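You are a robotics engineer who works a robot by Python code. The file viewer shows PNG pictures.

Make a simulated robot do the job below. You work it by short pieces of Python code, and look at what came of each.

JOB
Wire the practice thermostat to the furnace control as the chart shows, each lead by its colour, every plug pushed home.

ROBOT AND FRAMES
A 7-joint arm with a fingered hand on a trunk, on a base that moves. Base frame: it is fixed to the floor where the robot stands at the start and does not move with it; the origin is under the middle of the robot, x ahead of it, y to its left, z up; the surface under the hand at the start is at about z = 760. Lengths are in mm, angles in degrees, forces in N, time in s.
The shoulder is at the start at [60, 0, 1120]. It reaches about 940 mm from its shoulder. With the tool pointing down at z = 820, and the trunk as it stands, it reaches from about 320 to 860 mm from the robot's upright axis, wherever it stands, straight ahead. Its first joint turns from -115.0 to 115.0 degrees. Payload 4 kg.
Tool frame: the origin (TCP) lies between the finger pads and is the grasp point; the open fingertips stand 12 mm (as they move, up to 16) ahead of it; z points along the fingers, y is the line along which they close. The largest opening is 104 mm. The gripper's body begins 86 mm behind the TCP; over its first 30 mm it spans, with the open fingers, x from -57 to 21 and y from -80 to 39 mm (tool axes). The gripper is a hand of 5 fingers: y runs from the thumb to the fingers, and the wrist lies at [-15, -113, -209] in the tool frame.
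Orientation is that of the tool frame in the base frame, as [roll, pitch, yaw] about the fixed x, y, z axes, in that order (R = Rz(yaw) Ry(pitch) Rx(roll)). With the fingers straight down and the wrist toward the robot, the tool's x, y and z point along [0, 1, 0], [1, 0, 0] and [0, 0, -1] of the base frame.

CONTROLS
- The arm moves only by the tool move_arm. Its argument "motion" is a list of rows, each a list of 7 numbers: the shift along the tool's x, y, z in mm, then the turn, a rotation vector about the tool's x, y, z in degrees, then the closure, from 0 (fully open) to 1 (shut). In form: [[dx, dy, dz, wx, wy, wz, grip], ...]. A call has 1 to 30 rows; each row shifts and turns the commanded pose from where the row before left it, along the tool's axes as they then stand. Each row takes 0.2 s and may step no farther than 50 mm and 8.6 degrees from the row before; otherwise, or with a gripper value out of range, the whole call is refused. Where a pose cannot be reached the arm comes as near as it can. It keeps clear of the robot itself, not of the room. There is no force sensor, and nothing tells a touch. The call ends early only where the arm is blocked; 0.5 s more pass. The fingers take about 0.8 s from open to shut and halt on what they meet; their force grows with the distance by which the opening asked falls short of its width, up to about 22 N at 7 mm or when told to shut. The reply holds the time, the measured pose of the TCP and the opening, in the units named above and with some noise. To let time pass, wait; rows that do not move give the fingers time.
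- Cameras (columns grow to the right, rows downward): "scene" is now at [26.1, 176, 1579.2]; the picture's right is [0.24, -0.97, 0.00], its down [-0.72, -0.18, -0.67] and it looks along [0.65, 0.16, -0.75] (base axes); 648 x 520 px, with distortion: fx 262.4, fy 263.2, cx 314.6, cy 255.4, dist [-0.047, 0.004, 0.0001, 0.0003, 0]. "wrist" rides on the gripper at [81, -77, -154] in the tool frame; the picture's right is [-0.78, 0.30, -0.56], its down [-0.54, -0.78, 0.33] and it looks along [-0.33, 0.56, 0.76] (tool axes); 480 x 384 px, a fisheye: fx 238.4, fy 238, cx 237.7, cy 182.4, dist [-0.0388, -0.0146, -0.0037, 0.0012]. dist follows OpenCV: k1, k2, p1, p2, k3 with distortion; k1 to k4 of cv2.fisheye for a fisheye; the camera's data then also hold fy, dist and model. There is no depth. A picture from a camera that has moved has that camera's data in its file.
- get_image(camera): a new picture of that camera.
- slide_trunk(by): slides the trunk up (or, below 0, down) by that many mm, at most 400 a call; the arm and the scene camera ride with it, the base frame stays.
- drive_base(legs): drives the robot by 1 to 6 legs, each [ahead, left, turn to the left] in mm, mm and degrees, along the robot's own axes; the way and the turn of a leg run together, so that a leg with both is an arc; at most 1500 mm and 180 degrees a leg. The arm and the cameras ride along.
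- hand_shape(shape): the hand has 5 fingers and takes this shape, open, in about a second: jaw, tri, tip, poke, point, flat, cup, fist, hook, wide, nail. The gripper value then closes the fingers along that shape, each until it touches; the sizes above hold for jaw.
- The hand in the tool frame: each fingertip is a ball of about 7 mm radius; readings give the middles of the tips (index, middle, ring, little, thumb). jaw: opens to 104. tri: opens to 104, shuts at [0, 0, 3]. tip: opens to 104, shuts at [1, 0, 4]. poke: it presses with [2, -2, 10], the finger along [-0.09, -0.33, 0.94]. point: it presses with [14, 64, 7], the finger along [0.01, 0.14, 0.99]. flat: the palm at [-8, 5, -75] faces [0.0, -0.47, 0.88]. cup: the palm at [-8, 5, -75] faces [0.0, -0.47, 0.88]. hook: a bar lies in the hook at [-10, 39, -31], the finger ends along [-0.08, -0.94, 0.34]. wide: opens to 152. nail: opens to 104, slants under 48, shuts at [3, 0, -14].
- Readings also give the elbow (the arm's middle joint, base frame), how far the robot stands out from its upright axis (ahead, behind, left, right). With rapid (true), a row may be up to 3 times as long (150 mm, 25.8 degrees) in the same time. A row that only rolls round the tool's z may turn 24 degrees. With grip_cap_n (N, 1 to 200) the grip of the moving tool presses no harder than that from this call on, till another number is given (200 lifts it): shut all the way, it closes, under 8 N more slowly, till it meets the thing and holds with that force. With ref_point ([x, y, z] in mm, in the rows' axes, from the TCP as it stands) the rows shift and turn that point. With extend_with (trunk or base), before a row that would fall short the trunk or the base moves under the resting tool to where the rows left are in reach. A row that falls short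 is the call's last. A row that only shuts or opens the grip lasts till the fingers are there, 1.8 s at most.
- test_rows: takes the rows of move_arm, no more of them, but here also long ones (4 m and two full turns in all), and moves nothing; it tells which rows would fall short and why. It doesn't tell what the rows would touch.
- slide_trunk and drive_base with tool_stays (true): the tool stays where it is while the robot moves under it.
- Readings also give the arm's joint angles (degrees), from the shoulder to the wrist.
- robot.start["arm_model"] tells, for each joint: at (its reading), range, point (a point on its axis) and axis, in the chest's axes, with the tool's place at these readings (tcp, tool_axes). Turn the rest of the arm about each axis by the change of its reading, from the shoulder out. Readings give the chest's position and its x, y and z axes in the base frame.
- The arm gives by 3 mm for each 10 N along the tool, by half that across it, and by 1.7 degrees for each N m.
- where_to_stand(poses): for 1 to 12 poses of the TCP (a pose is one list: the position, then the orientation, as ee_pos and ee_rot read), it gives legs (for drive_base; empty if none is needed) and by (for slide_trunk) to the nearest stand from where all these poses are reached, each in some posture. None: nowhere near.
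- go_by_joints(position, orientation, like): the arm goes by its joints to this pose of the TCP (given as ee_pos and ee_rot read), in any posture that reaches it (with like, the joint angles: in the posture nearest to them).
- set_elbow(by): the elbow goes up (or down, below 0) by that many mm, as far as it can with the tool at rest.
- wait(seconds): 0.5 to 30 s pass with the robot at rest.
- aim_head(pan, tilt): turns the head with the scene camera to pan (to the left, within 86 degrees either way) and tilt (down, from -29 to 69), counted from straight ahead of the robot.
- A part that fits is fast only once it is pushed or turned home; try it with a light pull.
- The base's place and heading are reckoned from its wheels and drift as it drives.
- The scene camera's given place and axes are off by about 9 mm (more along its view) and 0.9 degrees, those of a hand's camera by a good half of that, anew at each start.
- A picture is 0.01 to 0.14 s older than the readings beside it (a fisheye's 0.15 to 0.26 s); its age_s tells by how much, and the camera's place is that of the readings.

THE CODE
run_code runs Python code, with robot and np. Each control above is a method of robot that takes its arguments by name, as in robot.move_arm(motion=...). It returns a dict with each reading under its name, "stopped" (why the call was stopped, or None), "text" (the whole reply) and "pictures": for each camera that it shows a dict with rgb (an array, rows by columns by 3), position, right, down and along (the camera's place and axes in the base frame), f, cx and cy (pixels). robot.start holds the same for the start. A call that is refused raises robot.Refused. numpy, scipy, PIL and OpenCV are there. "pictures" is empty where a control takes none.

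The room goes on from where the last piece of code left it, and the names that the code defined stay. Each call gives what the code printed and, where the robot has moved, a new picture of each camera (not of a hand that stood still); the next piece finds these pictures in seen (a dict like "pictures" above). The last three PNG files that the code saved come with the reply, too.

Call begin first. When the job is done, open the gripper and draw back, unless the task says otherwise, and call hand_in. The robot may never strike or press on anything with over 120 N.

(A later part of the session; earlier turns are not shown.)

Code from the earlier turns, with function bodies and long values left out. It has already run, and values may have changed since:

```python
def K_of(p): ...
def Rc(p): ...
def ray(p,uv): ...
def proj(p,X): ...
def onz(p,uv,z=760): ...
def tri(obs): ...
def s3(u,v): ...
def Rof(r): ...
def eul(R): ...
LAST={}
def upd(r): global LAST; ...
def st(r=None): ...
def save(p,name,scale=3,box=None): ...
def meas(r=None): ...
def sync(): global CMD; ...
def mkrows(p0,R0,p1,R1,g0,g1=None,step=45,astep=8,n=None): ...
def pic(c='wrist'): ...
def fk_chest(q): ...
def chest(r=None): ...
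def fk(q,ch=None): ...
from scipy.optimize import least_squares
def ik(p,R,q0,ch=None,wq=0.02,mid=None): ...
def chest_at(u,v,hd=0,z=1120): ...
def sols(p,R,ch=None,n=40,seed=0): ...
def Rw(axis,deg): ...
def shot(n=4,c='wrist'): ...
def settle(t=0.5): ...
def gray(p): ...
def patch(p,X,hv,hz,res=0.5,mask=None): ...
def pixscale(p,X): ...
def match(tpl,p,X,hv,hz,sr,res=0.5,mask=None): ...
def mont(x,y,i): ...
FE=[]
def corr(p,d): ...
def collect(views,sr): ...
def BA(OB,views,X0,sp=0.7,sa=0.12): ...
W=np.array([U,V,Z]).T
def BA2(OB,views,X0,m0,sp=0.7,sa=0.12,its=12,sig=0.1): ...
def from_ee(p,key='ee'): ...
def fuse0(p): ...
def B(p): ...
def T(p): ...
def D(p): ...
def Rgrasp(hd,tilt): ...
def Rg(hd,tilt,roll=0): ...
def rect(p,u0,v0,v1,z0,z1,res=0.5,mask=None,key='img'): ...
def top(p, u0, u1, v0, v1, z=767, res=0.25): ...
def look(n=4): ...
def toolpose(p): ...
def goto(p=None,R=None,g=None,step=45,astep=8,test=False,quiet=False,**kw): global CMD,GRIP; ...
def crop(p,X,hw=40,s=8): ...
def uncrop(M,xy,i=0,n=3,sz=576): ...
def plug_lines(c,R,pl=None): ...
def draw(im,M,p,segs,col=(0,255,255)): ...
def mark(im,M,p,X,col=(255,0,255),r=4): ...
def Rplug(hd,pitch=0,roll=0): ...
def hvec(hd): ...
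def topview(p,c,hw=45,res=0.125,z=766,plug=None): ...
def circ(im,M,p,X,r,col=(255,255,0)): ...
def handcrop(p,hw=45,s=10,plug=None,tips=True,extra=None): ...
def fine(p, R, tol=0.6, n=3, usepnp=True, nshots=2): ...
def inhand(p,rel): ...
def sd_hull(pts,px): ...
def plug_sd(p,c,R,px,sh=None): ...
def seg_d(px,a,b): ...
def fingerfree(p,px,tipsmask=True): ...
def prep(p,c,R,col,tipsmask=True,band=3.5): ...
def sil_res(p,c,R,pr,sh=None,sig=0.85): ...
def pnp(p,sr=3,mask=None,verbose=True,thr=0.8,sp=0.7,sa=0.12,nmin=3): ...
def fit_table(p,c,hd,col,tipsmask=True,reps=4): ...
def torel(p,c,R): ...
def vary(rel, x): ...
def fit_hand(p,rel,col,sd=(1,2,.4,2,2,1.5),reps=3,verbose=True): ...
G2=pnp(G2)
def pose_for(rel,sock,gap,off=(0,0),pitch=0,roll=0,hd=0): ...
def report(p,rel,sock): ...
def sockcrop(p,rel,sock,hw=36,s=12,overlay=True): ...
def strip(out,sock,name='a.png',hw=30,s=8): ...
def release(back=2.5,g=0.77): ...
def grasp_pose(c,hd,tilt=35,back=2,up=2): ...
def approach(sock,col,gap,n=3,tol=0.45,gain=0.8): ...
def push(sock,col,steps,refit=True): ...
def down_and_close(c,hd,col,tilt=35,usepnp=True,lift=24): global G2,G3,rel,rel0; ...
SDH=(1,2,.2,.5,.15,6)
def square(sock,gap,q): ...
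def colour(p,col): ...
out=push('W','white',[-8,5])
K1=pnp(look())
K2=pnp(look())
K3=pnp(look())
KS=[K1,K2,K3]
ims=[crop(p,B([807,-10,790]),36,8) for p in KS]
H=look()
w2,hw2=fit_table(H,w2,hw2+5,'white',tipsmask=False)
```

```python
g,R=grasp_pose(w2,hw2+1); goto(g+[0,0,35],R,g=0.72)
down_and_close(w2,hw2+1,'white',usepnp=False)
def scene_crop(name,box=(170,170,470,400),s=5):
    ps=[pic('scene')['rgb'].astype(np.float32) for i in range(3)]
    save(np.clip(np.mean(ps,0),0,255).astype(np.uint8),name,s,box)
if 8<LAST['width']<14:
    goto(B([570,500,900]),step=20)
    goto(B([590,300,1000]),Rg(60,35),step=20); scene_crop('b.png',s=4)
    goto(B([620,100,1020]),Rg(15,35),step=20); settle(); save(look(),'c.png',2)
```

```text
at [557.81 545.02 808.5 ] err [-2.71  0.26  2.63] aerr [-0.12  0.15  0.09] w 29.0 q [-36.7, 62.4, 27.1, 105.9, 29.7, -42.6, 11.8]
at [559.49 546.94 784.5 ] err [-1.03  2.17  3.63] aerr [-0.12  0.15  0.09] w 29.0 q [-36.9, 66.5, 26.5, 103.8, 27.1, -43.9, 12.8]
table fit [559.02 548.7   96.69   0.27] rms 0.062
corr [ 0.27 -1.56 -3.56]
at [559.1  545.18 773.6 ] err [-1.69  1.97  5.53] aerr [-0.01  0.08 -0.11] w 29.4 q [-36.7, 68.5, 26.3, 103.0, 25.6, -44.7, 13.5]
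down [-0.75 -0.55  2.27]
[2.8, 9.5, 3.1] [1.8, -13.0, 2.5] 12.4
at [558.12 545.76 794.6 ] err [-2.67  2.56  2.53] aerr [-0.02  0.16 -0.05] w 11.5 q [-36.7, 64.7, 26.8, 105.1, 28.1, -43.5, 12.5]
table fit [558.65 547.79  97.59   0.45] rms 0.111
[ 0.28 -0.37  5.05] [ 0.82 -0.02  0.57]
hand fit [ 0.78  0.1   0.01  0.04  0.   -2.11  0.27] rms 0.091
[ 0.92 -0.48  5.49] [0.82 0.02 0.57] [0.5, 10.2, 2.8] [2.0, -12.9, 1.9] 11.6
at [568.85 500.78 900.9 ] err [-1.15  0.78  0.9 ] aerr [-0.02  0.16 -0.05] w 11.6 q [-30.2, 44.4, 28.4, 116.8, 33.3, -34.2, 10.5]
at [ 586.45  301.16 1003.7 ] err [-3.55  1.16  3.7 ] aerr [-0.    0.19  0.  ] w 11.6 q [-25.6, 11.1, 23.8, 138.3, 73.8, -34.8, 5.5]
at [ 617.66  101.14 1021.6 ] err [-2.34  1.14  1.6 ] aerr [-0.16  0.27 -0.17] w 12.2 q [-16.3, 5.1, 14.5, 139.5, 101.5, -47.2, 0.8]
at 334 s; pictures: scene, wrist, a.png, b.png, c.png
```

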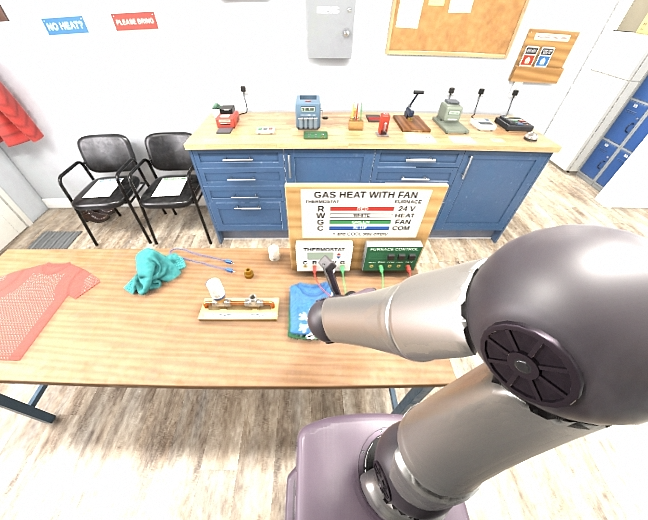

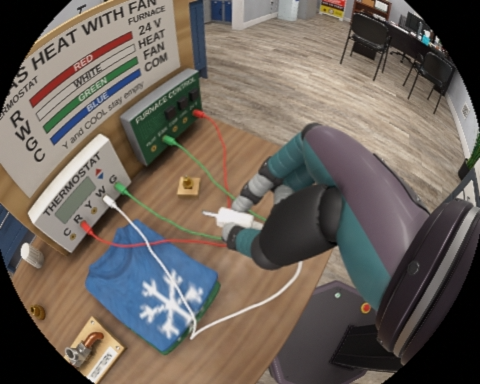

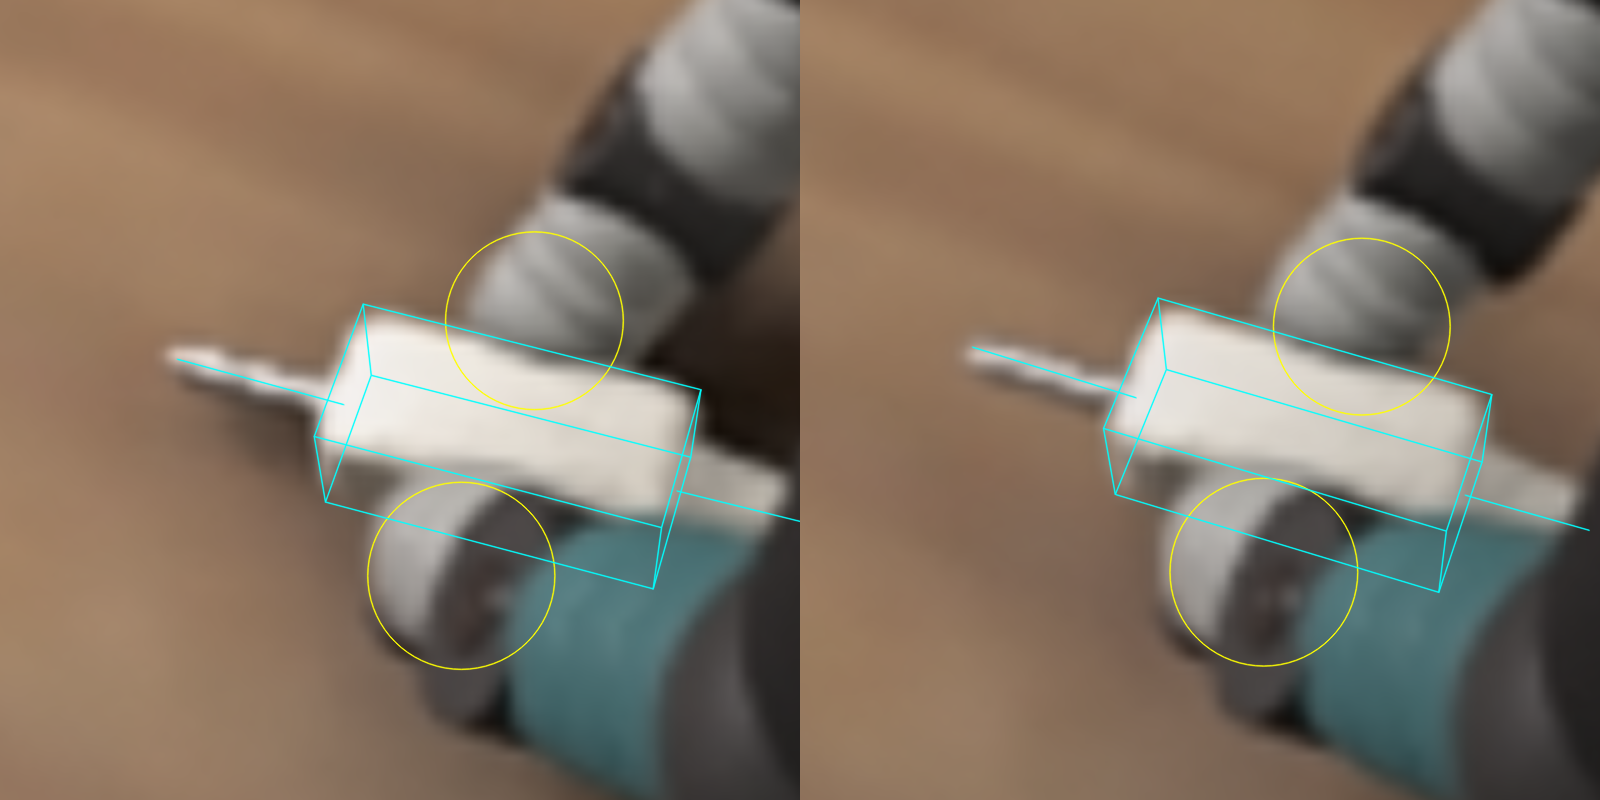

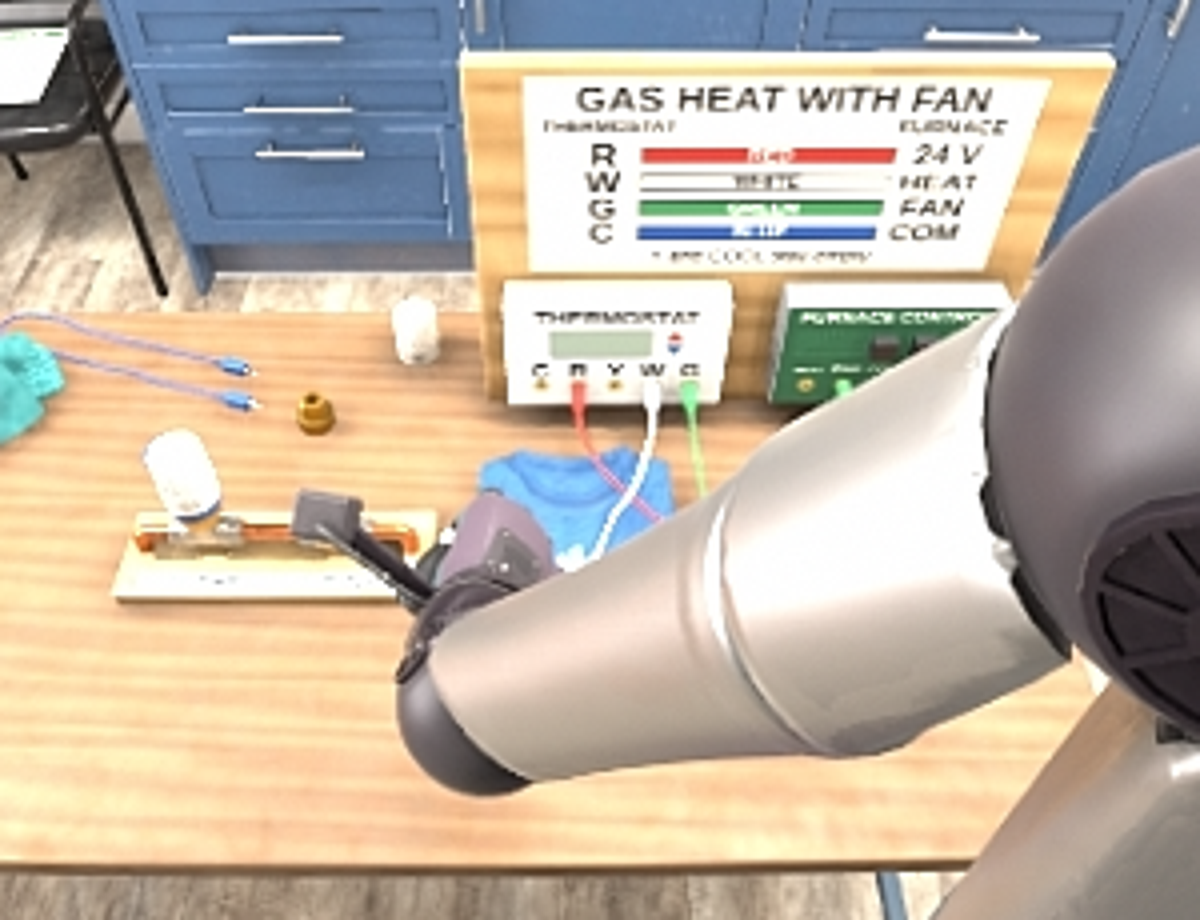

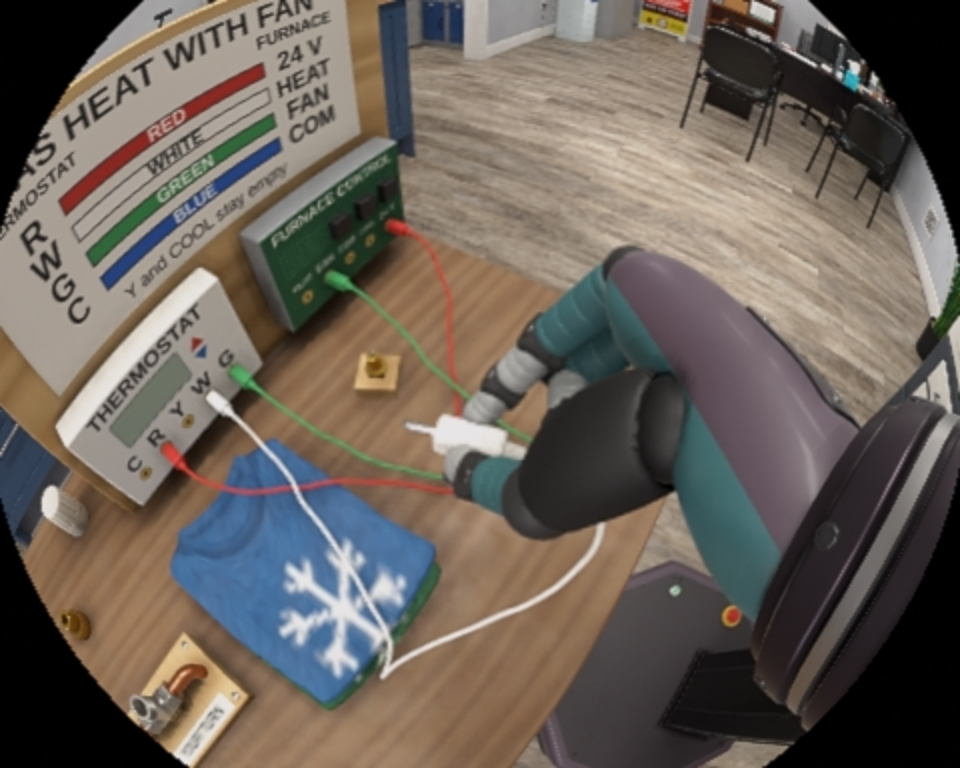

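```python
print(T(toolpose(G2)[0]),T(G2['ee'][0]))
def setz(p,z):
    q=dict(p); q['position']=p['position']+[0,0,z-toolpose(p)[0][2]]; return q
G2b=setz(G2,771.0); c,hd=fit_table(G2b,[558.65,547.8],97.6,'white'); rel0=torel(G2b,B(c),Rplug(hd)); print(rel0[0])
goto(B([640,-60,950]),Rg(-10,35),step=18)
goto(B([690,-170,900]),Rg(-20,35),step=15); settle(); save(look(),'b.png',2)
goto(B([800,-110,895]),Rg(0,35),step=15); settle(); q=look(); save(q,'c.png',2); rel=fit_hand(q,rel0,'white',sd=SDH)
```

```text
[559.4  544.72 769.97] [559.5  544.75 769.3 ]
table fit [559.1  548.02  97.61   0.51] rms 0.111
[-0.16  0.1   5.99]
at [637.52 -59.44 952.4 ] err [-2.48  0.56  2.4 ] aerr [-0.14  0.13 -0.12] w 11.1 q [-2.9, 23.7, 0.5, 134.9, 86.2, -44.1, 20.4]
at [ 688.05 -168.6   900.5 ] err [-1.95  1.4   0.5 ] aerr [0.29 0.32 0.1 ] w 11.1 q [7.3, 39.9, -6.2, 118.9, 81.7, -37.9, 21.5]
at [ 798.49 -108.35  895.4 ] err [-1.51  1.65  0.4 ] aerr [ 0.08  0.3  -0.15] w 11.1 q [4.6, 44.9, -3.8, 107.6, 73.4, -32.1, 14.4]
hand fit [ 0.99  0.13 -0.01  0.05  0.01 -4.11  0.42] rms 0.089
at 343 s; pictures: scene, wrist, b.png, c.png
```

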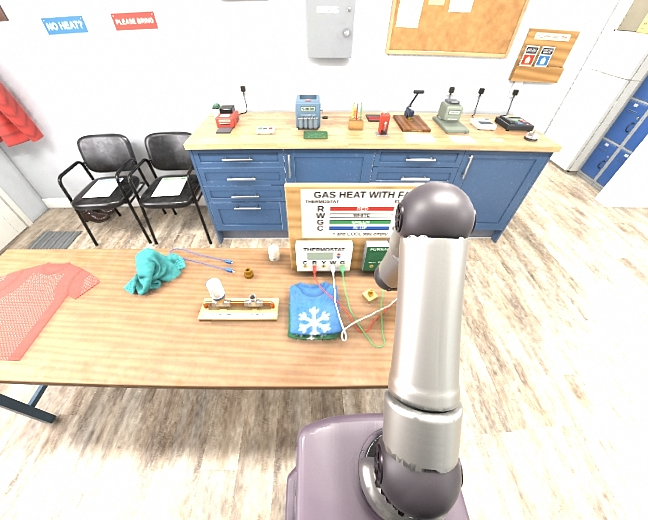

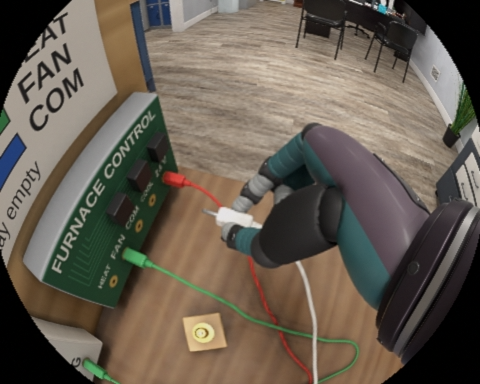

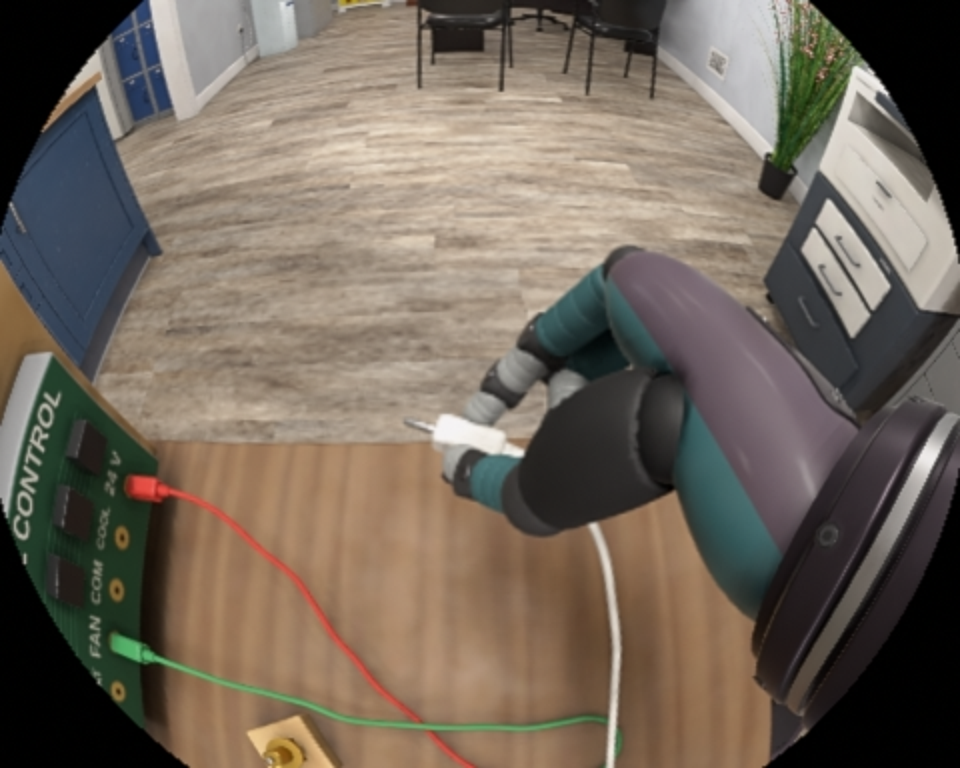

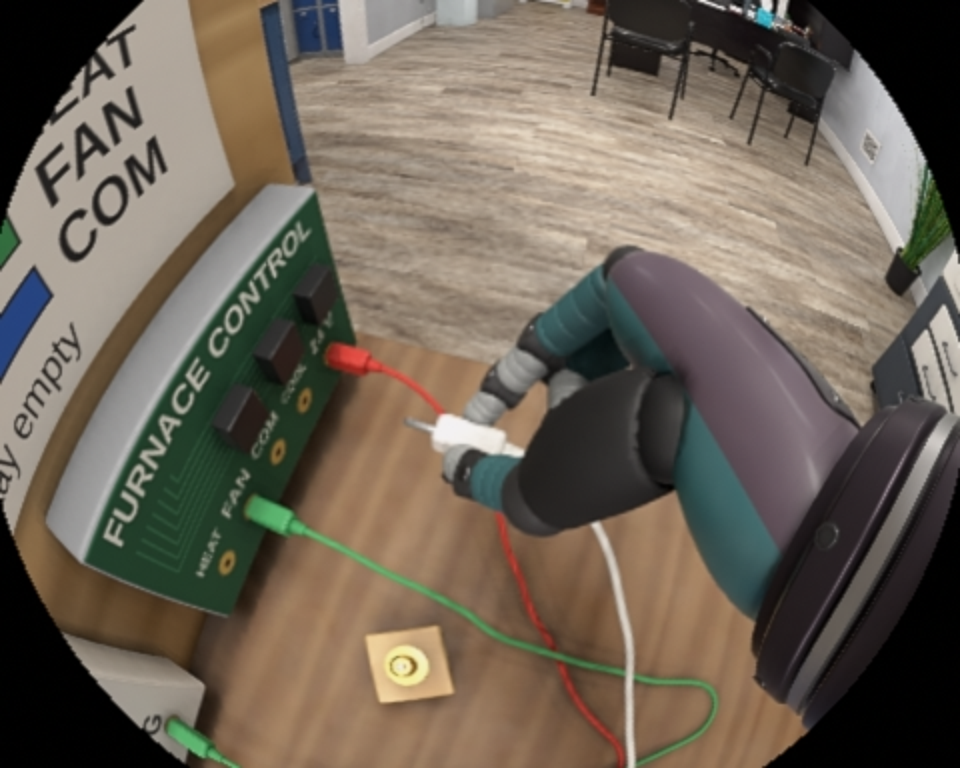

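```python
goto(B([700,-250,870]),Rg(-30,35),step=15)
goto(B([800,-130,880]),Rg(0,35),step=15); settle(); q=look(); rel=fit_hand(q,rel0,'white',sd=SDH)
ROLL=-10
p,R=pose_for(rel,'HEAT',25,roll=ROLL); goto(p+D([0,-25,40]),R,step=12); goto(p+D([8,0,22]),R,step=10); settle(); save(look(),'b.png',2)
p,R=pose_for(rel,'HEAT',12,roll=ROLL); goto(p,R,step=8); settle()
I1=pnp(look(6)); NEAR=True; rel=fit_hand(I1,rel0,'white',sd=SDH,reps=4); report(I1,rel,'HEAT')
save(np.hstack([sockcrop(I1,rel,'HEAT',overlay=o)[0] for o in (0,1)]),'a.png',1)
```

```text
at [ 697.68 -248.49  870.4 ] err [-2.32  1.51  0.4 ] aerr [0.22 0.22 0.05] w 11.1 q [13.9, 48.7, -8.5, 107.3, 89.0, -36.5, 16.6]
at [ 798.   -130.03  878.2 ] err [-2.   -0.03 -1.8 ] aerr [ 0.33 -0.   -0.18] w 11.1 q [6.8, 47.5, -4.7, 106.4, 67.7, -30.7, 18.9]
hand fit [ 0.9  -0.03 -0.01  0.08  0.01 -3.17  0.32] rms 0.087
at [852.56 -47.21 869.7 ] err [-2.14  1.57 -0.34] aerr [ 0.19  0.04 -0.21] w 11.1 q [-5.4, 55.2, -2.5, 96.0, 81.7, -44.9, 8.0]
at [859.72 -23.25 852.2 ] err [-2.99  0.53  0.16] aerr [ 0.19  0.04 -0.31] w 11.1 q [-7.3, 58.6, -1.2, 92.8, 83.8, -47.1, 7.8]
at [866.36 -21.07 829.1 ] err [-1.35  2.71 -0.94] aerr [ 0.29 -0.05 -0.35] w 11.1 q [-7.5, 62.3, -1.2, 90.1, 82.9, -47.2, 9.2]
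pnp n 12 med px 0.053 tcp shift [-0.62 -0.07  1.03] rot [-0.    0.04 -0.06]
hand fit [ 1.03 -0.03 -0.03  0.1   0.01 -3.19  0.11] rms 0.091
tip-socket (u,v,z) [-13.91   2.13  -0.75] yaw -0.3 pitch -0.0 w 12.6 tips [1.0, 10.7, 4.0] [3.0, -12.1, 2.1]
at 355 s; pictures: scene, wrist, b.png, a.png
```

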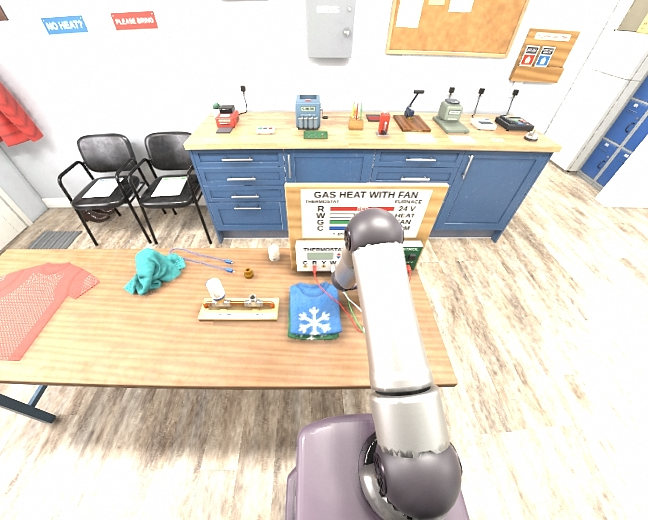

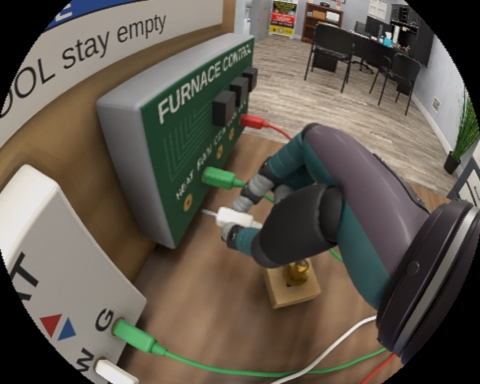

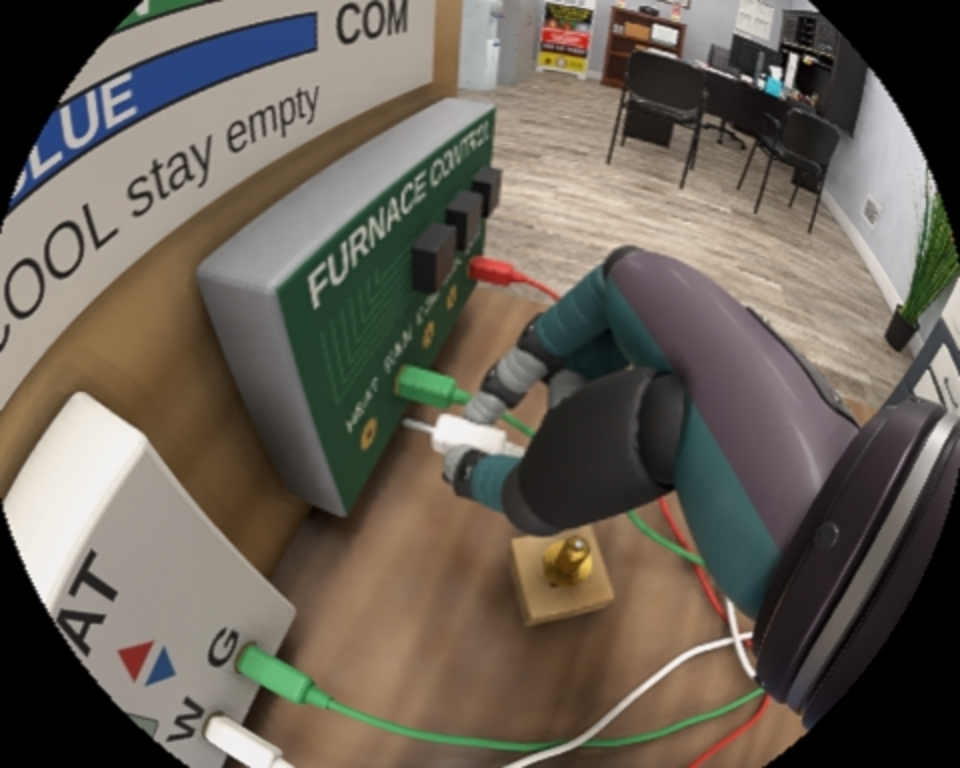

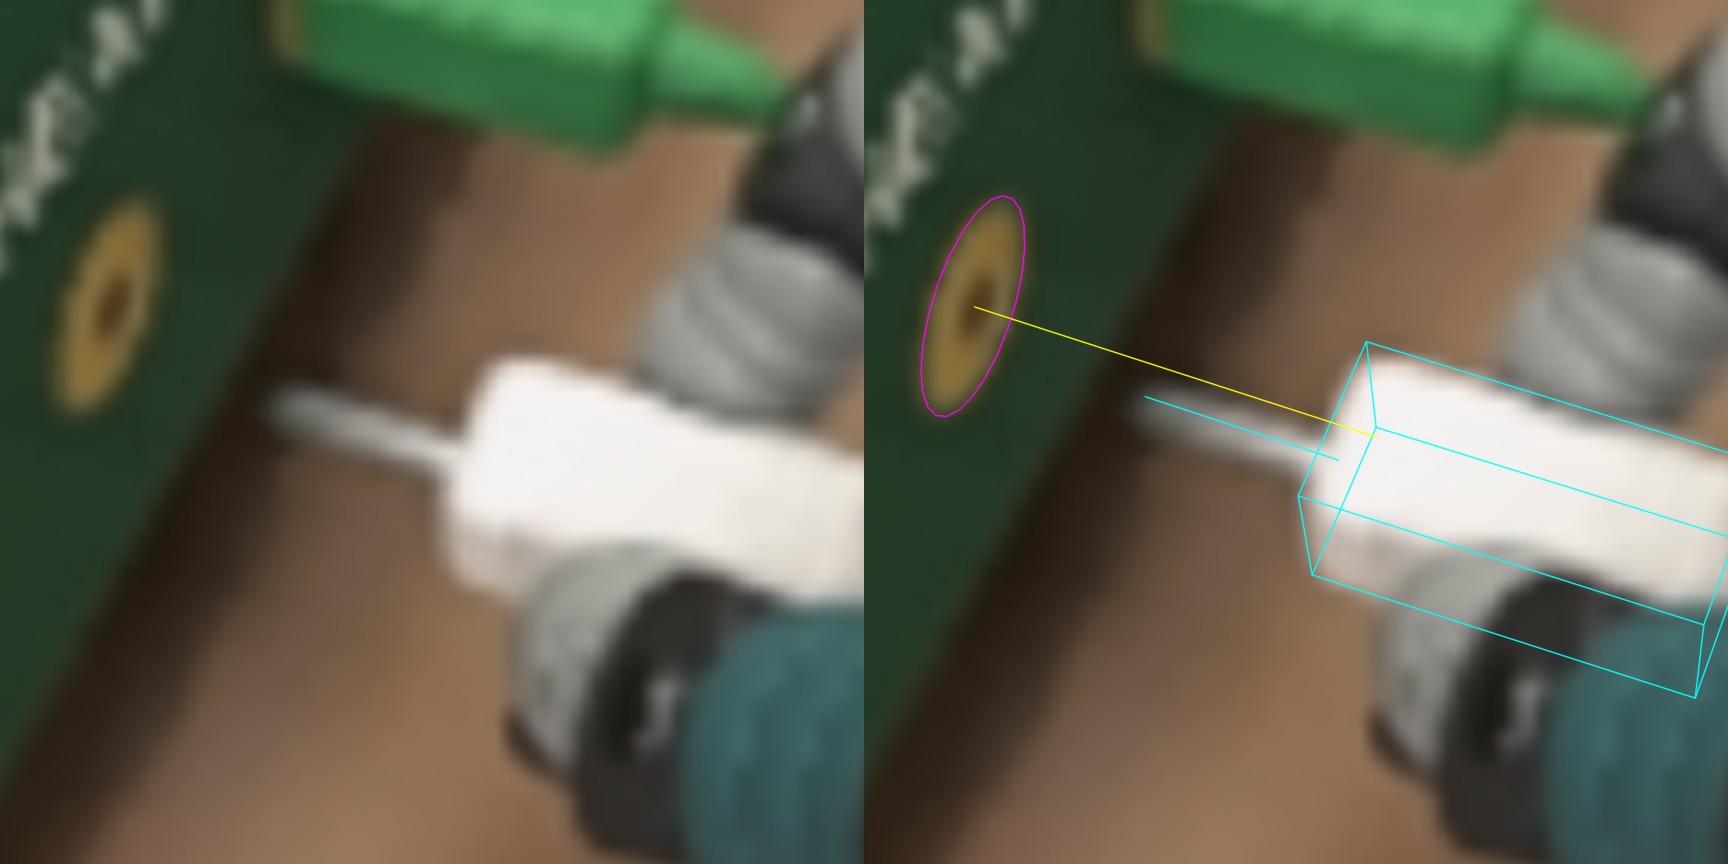

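```python
square('HEAT',9,I1)
BIAS=np.array([0,0.6,0])
q,r2=approach('HEAT','white',3); rel=r2
out=[(q,r2)]+push('HEAT','white',[3,3,3]); strip(out,'HEAT')
```

```text
n 12 tip-socket (u,v,z) [-8.79 -1.06  0.7 ] yaw 0.4 pitch -0.2 w 12.6 tips [1.0, 10.7, 4.0] [3.0, -12.1, 2.1]
n 10 tip-socket (u,v,z) [-3.66 -0.75  0.31] yaw 0.2 pitch -0.2 w 12.6 tips [1.0, 10.7, 4.0] [3.0, -12.1, 2.1]
lag [ 1.9 -1.7 -0.4] slip [-0.1  0.1 -0.1] tip-socket (u,v,z) [-0.69 -1.04  0.28] yaw -0.1 pitch -0.4 w 10.9 tips [1.6, 9.3, 3.8] [1.8, -13.7, 2.6]
lag [ 2.2 -0.9  0.3] slip [-0.2  0.9 -0.1] tip-socket (u,v,z) [ 1.95 -0.99 -0.51] yaw -0.1 pitch -0.5 w 10.9 tips [1.6, 9.3, 3.8] [1.8, -13.7, 2.6]
lag [ 2.  -0.8  0.8] slip [ 0.2  0.1 -0.1] tip-socket (u,v,z) [ 5.37  0.69 -1.64] yaw 5.3 pitch -2.1 w 11.0 tips [1.4, 10.6, 2.4] [1.0, -12.4, 1.8]
at 360 s; pictures: scene, wrist, a.png
```

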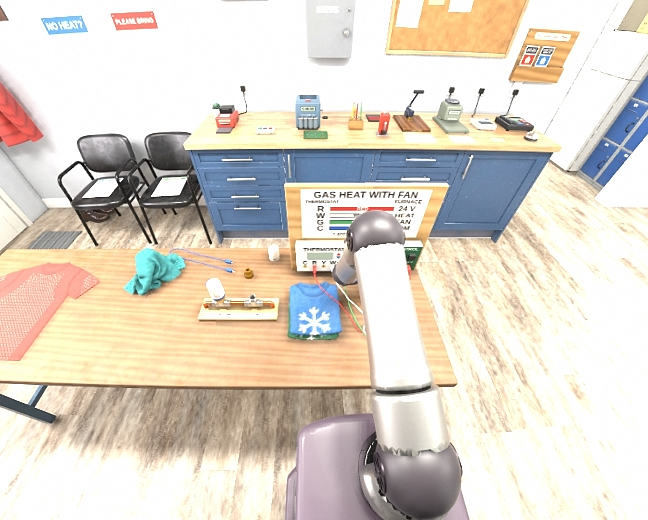

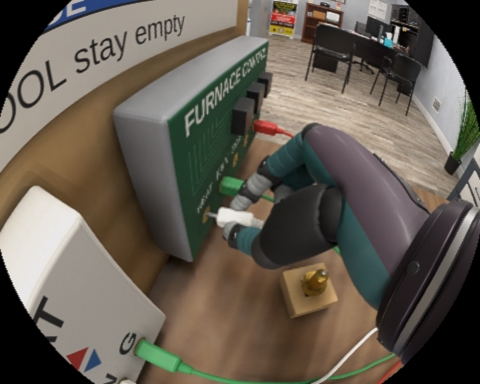

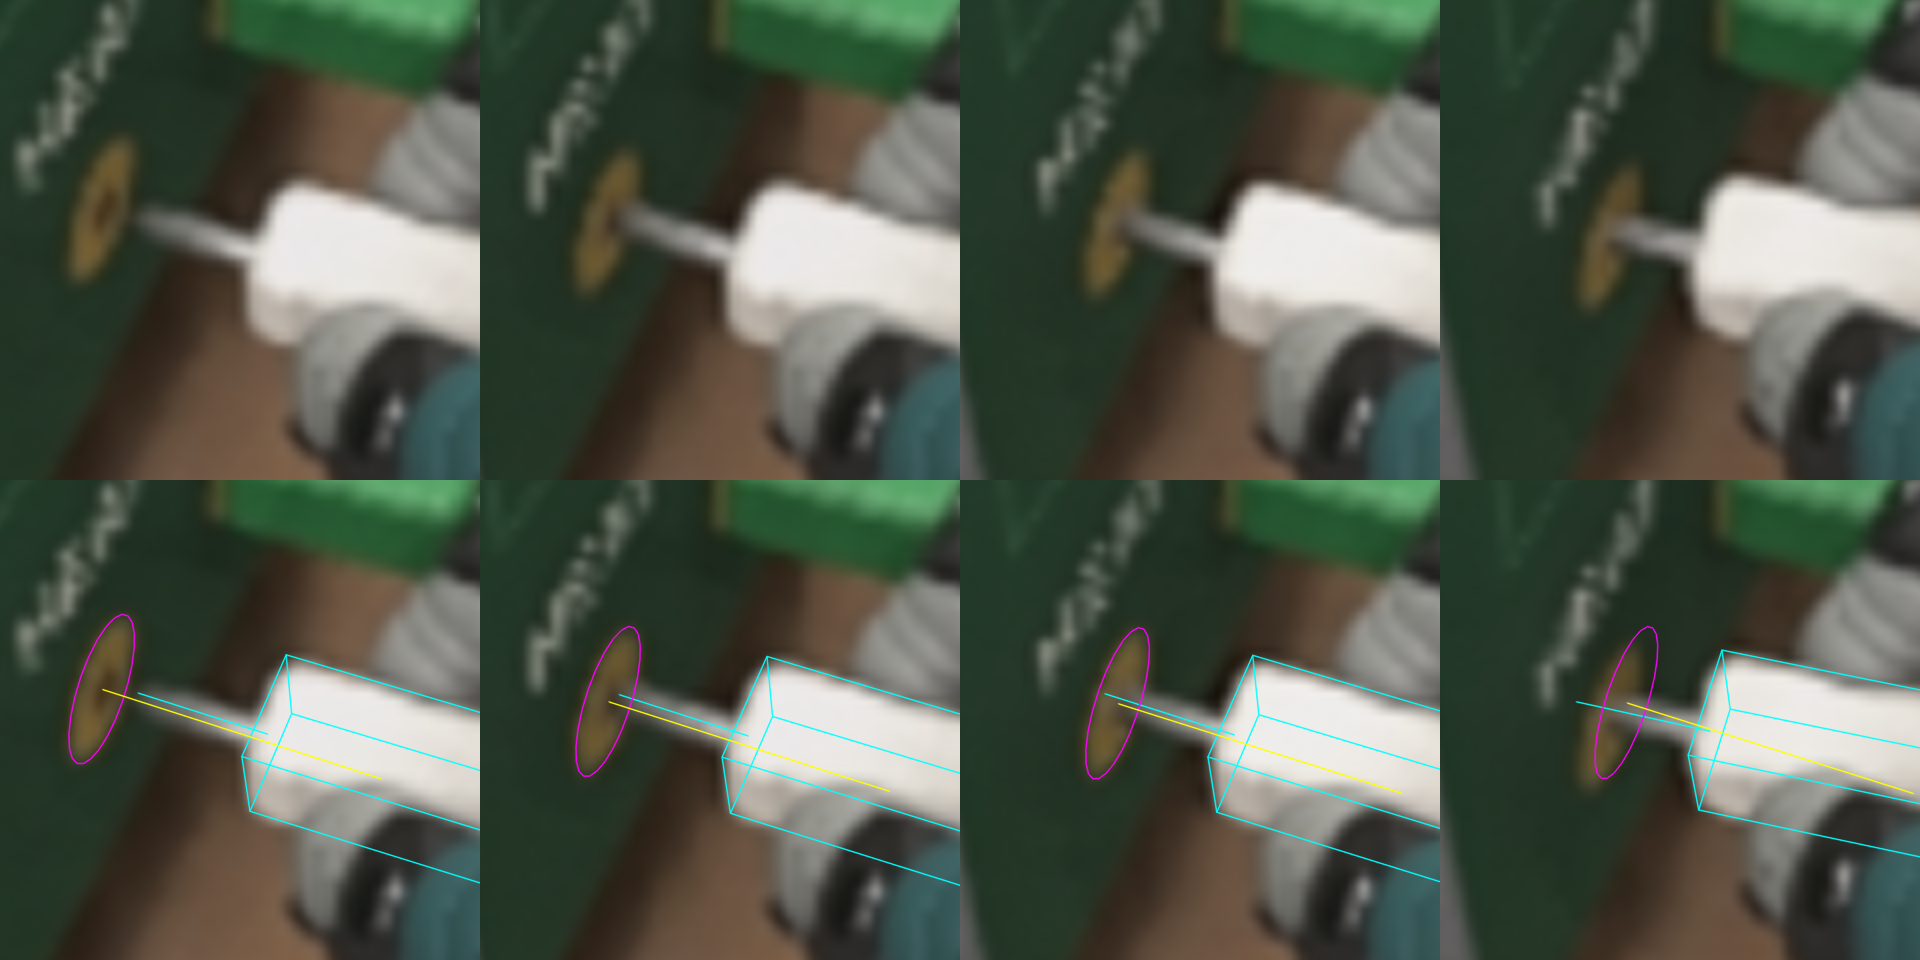

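```python
print(out[-1][0].get('npnp'))
def pnp(p,sr=3,mask=None,verbose=True,thr=0.8,sp=0.7,sa=0.12,nmin=3,ps=0.12):
    gray(p); q=p; pw=np.array([1/sp]*3+[1/sa]*3); x=np.zeros(6)
    for rep in range(3):
        ob=[]
        for f in FE:
            c=(B(f['X'])-q['position'])@Rc(q)
            if c[2]<0: continue
            sc=pixscale(q,f['X'])
            if sc<ps: continue
            m=match(f['tpl'],q,f['X'],*f['h'],(sr if rep==0 else 2)*(2 if sc<0.3 and sr<5 else 1),mask=mask)
            if m and m[1]>thr: ob.append([*B(f['X']),*m[0]])
        ob=np.array(ob)
        if len(ob)<nmin:
            if verbose: print('pnp: few features',len(ob))
            return p
        fun=lambda d: np.r_[(proj(corr(p,d),ob[:,:3])-ob[:,3:]).ravel()/.08,d*pw]
        s=least_squares(fun,x,loss='soft_l1'); s=least_squares(fun,s.x,loss='cauchy',f_scale=2.5); x=s.x
        q=corr(p,x)
    q['npnp']=len(ob)
    if verbose: print('pnp n',len(ob),'med px',round(float(np.median(np.abs(s.fun[:-6]))*.08),3),'tcp shift',(toolpose(q)[0]-toolpose(p)[0])@W,'rot',x[3:])
    return q
q=pnp(look()); report(q,out[-1][1],'HEAT')
out=push('HEAT','white',[[2,1.0,0],3,3]); strip(out,'HEAT')
```

```text
None
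pnp: few features 2
tip-socket (u,v,z) [ 5.37  0.69 -1.64] yaw 5.3 pitch -2.1 w 11.0 tips [1.4, 10.6, 2.4] [1.0, -12.4, 1.8]
lag [ 2.6 -0.8  0.1] slip [-0.7  0.2 -0. ] tip-socket (u,v,z) [ 5.95 -0.6  -0.11] yaw 0.3 pitch -0.4 w 10.5 tips [1.4, 10.6, 2.4] [0.7, -11.4, 1.8]
at [888.57 -23.37 829.8 ] err [-3.83  1.33 -0.4 ] aerr [ 0.3   0.04 -0.38] w 10.5 q [-6.4, 64.0, -0.6, 84.9, 85.4, -47.0, 4.3]
lag [ 4.  -1.  -0.3] slip [-0.9  0.1 -0.1] tip-socket (u,v,z) [ 7.32 -0.36  0.08] yaw 0.6 pitch -0.7 w 10.5 tips [1.4, 10.6, 2.4] [0.7, -11.4, 1.8]
at [890.07 -24.31 830.2 ] err [-5.33  0.38  0.  ] aerr [ 0.2   0.13 -0.44] w 10.6 q [-6.2, 64.3, -0.5, 84.4, 85.7, -47.0, 3.8]
lag [ 5.4 -0.6  0.2] slip [-1.4  0.1 -0. ] tip-socket (u,v,z) [ 8.51 -0.64 -0.2 ] yaw 0.8 pitch -0.5 w 10.7 tips [1.4, 10.6, 2.4] [0.7, -11.4, 1.8]
at 364 s; pictures: scene, wrist, a.png
```

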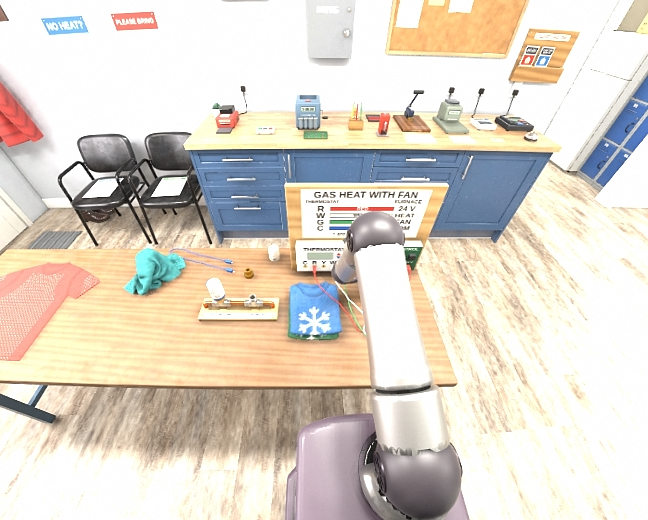

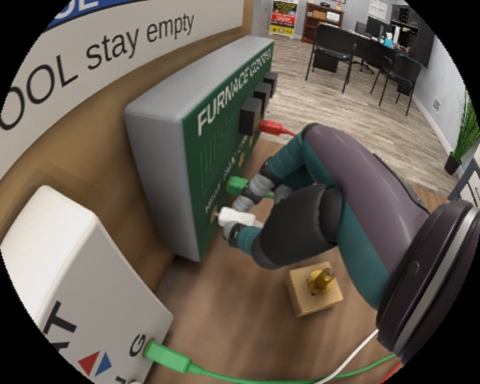

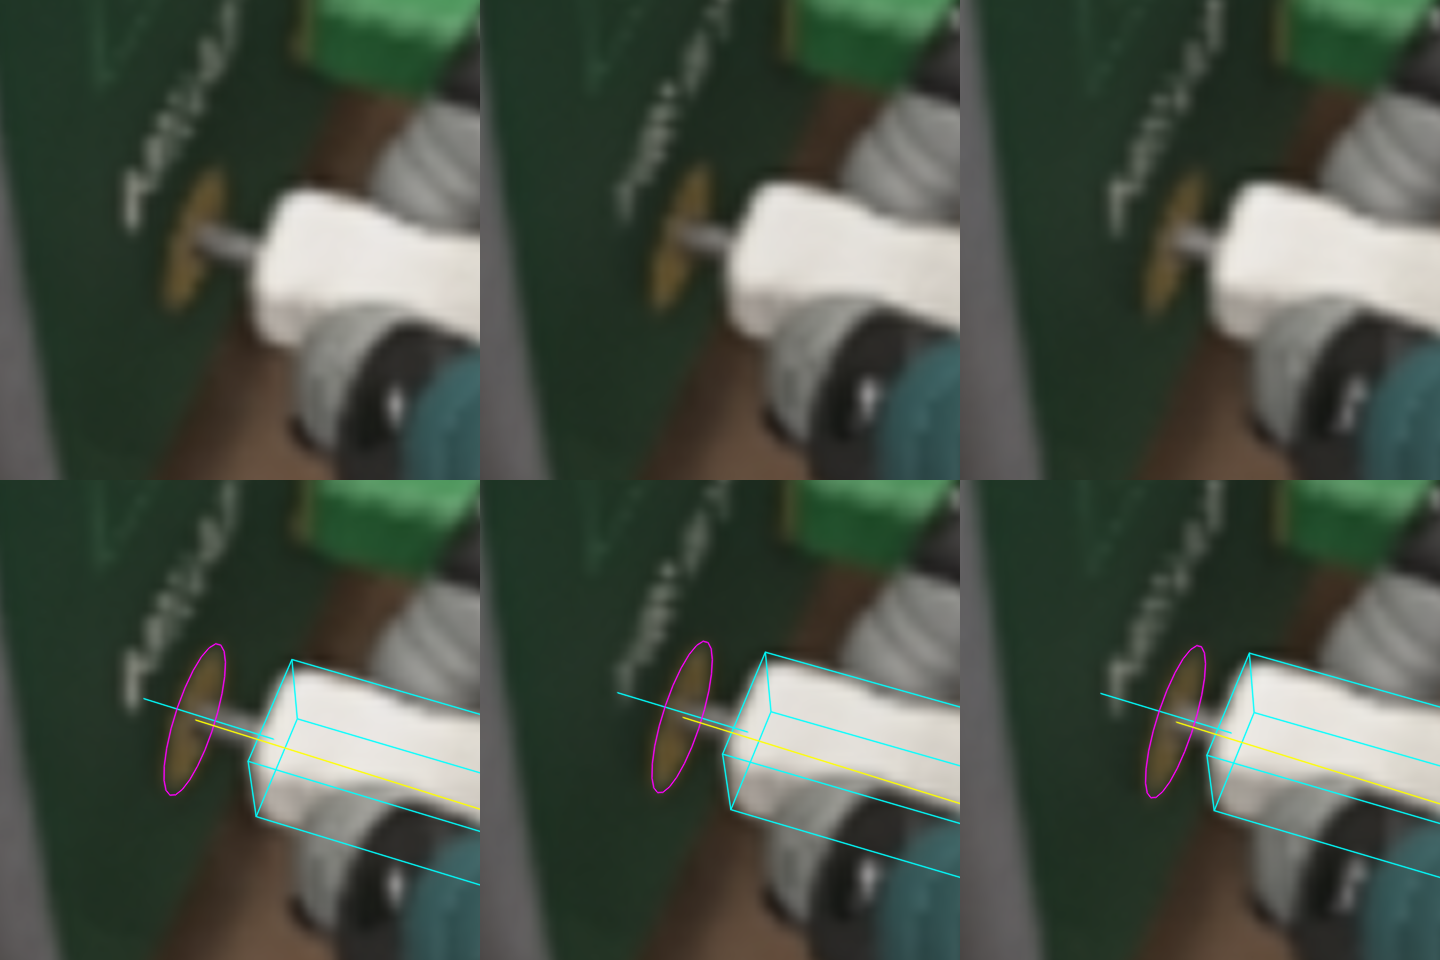

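```python
out=push('HEAT','white',[3,2,2]); strip(out,'HEAT')
```

```text
at [891.31 -23.93 830.2 ] err [-7.08  0.76  0.  ] aerr [ 0.25  0.34 -0.38] w 10.8 q [-6.2, 64.5, -0.4, 83.8, 86.1, -47.1, 3.1]
lag [ 6.6 -0.7  0.2] slip [-1.9 -0.1 -0.1] tip-socket (u,v,z) [ 9.79 -0.79 -0.46] yaw 0.7 pitch -0.8 w 10.8 tips [1.4, 10.6, 2.4] [-0.2, -11.2, 2.3]
at [894.92 -24.43 830.  ] err [-5.48  0.27 -0.2 ] aerr [ 0.28  0.14 -0.48] w 10.8 q [-6.1, 64.8, -0.3, 83.1, 86.3, -47.1, 2.6]
lag [ 5.2 -0.9  0.2] slip [-1.5  0.   0. ] tip-socket (u,v,z) [13.65 -0.41 -0.14] yaw 0.8 pitch -0.4 w 10.8 tips [1.4, 10.6, 2.4] [1.5, -11.3, 1.6]
at [895.74 -24.45 831.4 ] err [-6.65  0.24  1.2 ] aerr [ 0.28  0.14 -0.48] w 11.4 q [-6.0, 64.9, -0.2, 82.9, 86.4, -47.1, 2.4]
lag [ 6.8 -0.6  0.3] slip [-1.7  0.1 -0.1] tip-socket (u,v,z) [13.76 -0.69 -0.56] yaw 0.8 pitch -0.8 w 11.0 tips [1.4, 10.6, 2.4] [1.0, -11.3, 1.8]
at 367 s; pictures: scene, wrist, a.png
```

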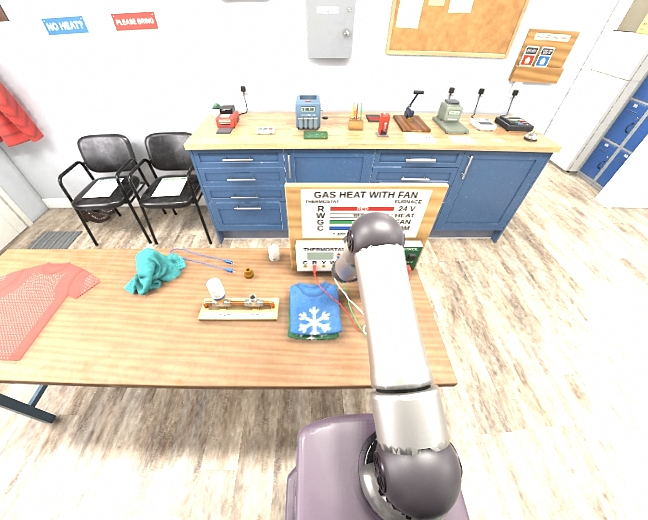

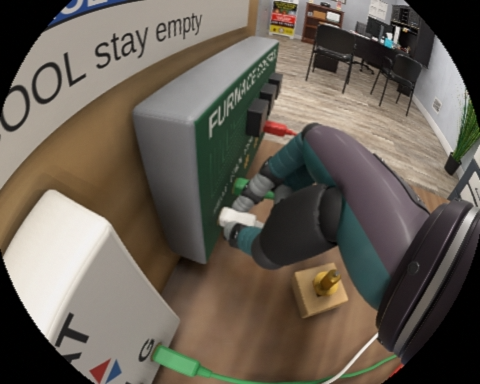

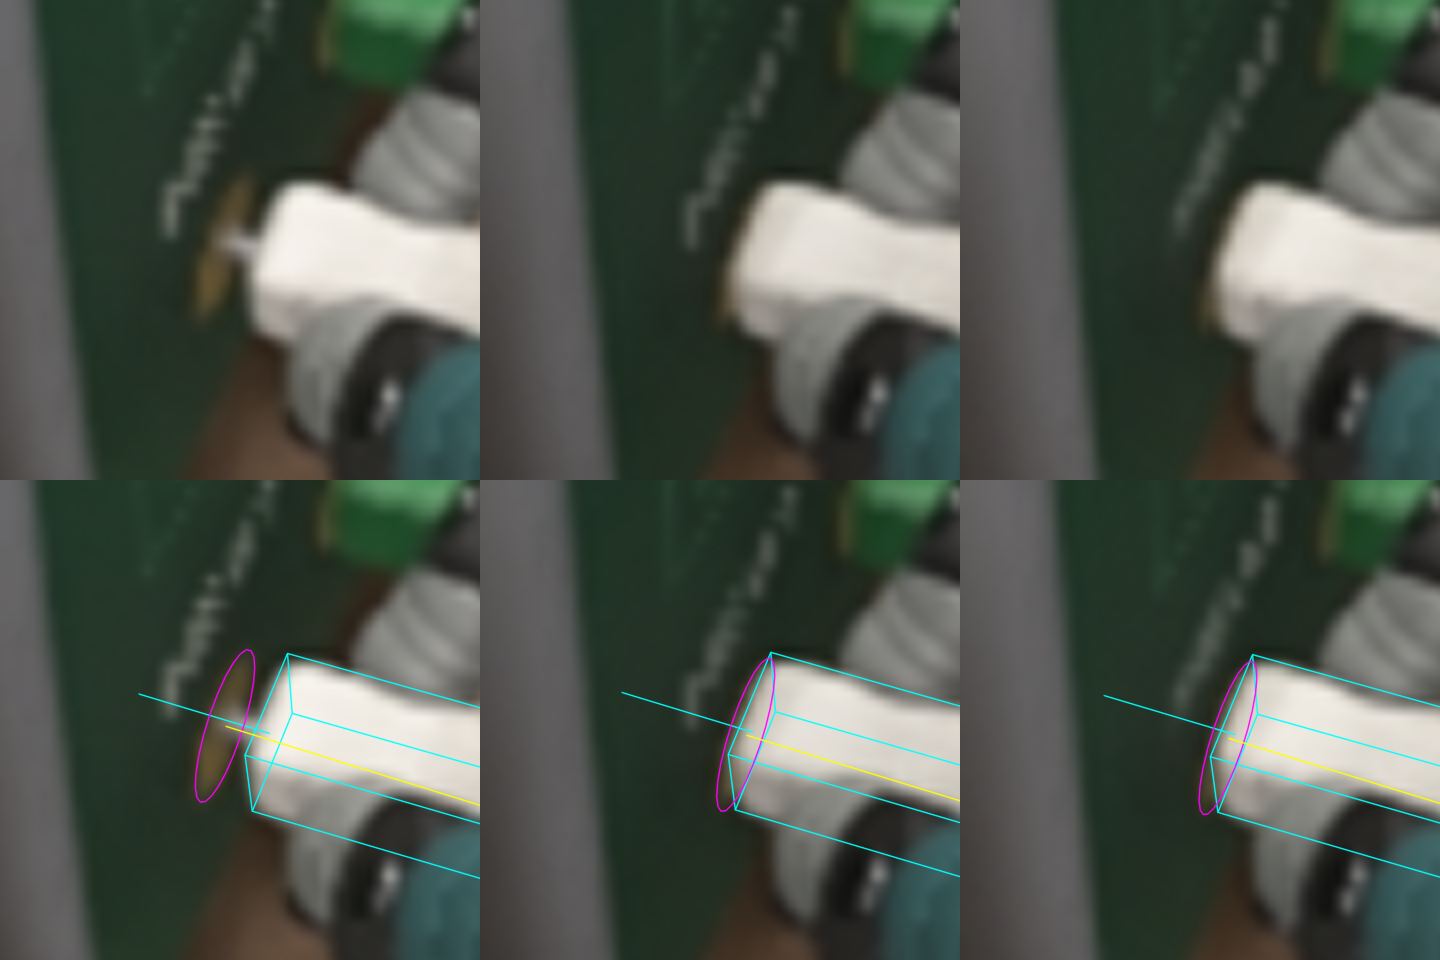

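```python
out=push('HEAT','white',[-8,5])
release(back=3.2,g=0.81); NEAR=False
goto(B([780,0,940]),Rg(0,45),g=0.7); settle(); H=pnp(look()); save(H,'a.png',3)
goto(B([740,300,1050]),Rg(45,35))
goto(B([780,520,1020]),Rg(75,25)); settle(); Hb=look(); save(Hb,'b.png',3)
save(top(Hb,660,1130,280,1000,766,.5),'c.png',1)
```

```text
lag [ 0.7 -1.3  0.1] slip [ 0.   0.6 -0.1] tip-socket (u,v,z) [13.59 -0.53 -0.08] yaw -1.3 pitch -0.1 w 11.0 tips [1.4, 10.6, 2.4] [1.7, -11.9, 2.0]
lag [ 4.8 -1.2 -0.1] slip [-0.9  0.4 -0.1] tip-socket (u,v,z) [13.6  -0.38  0.01] yaw -0.4 pitch -0.4 w 11.0 tips [1.4, 10.6, 2.4] [1.7, -11.9, 2.0]
w 19.8
at [777.74   0.32 942.9 ] err [-2.26  0.32  2.9 ] aerr [ 0.43  0.2  -0.09] w 29.9 q [-7.3, 37.7, 1.3, 117.0, 74.8, -44.9, 28.8]
pnp n 42 med px 0.027 tcp shift [ 0.22  0.32 -0.65] rot [0.01 0.06 0.03]
at [ 739.58  299.33 1055.  ] err [-0.42 -0.67  5.  ] aerr [ 0.03 -0.26 -0.13] w 29.9 q [-21.1, 20.7, 18.2, 111.9, 98.2, -38.2, -22.1]
at [ 779.99  521.69 1021.4 ] err [-0.01  1.69  1.4 ] aerr [-0.    0.38  0.06] w 29.9 q [-27.2, 47.0, 30.7, 75.2, 107.6, -41.8, -65.7]
at 380 s; pictures: scene, wrist, a.png, b.png, c.png
```

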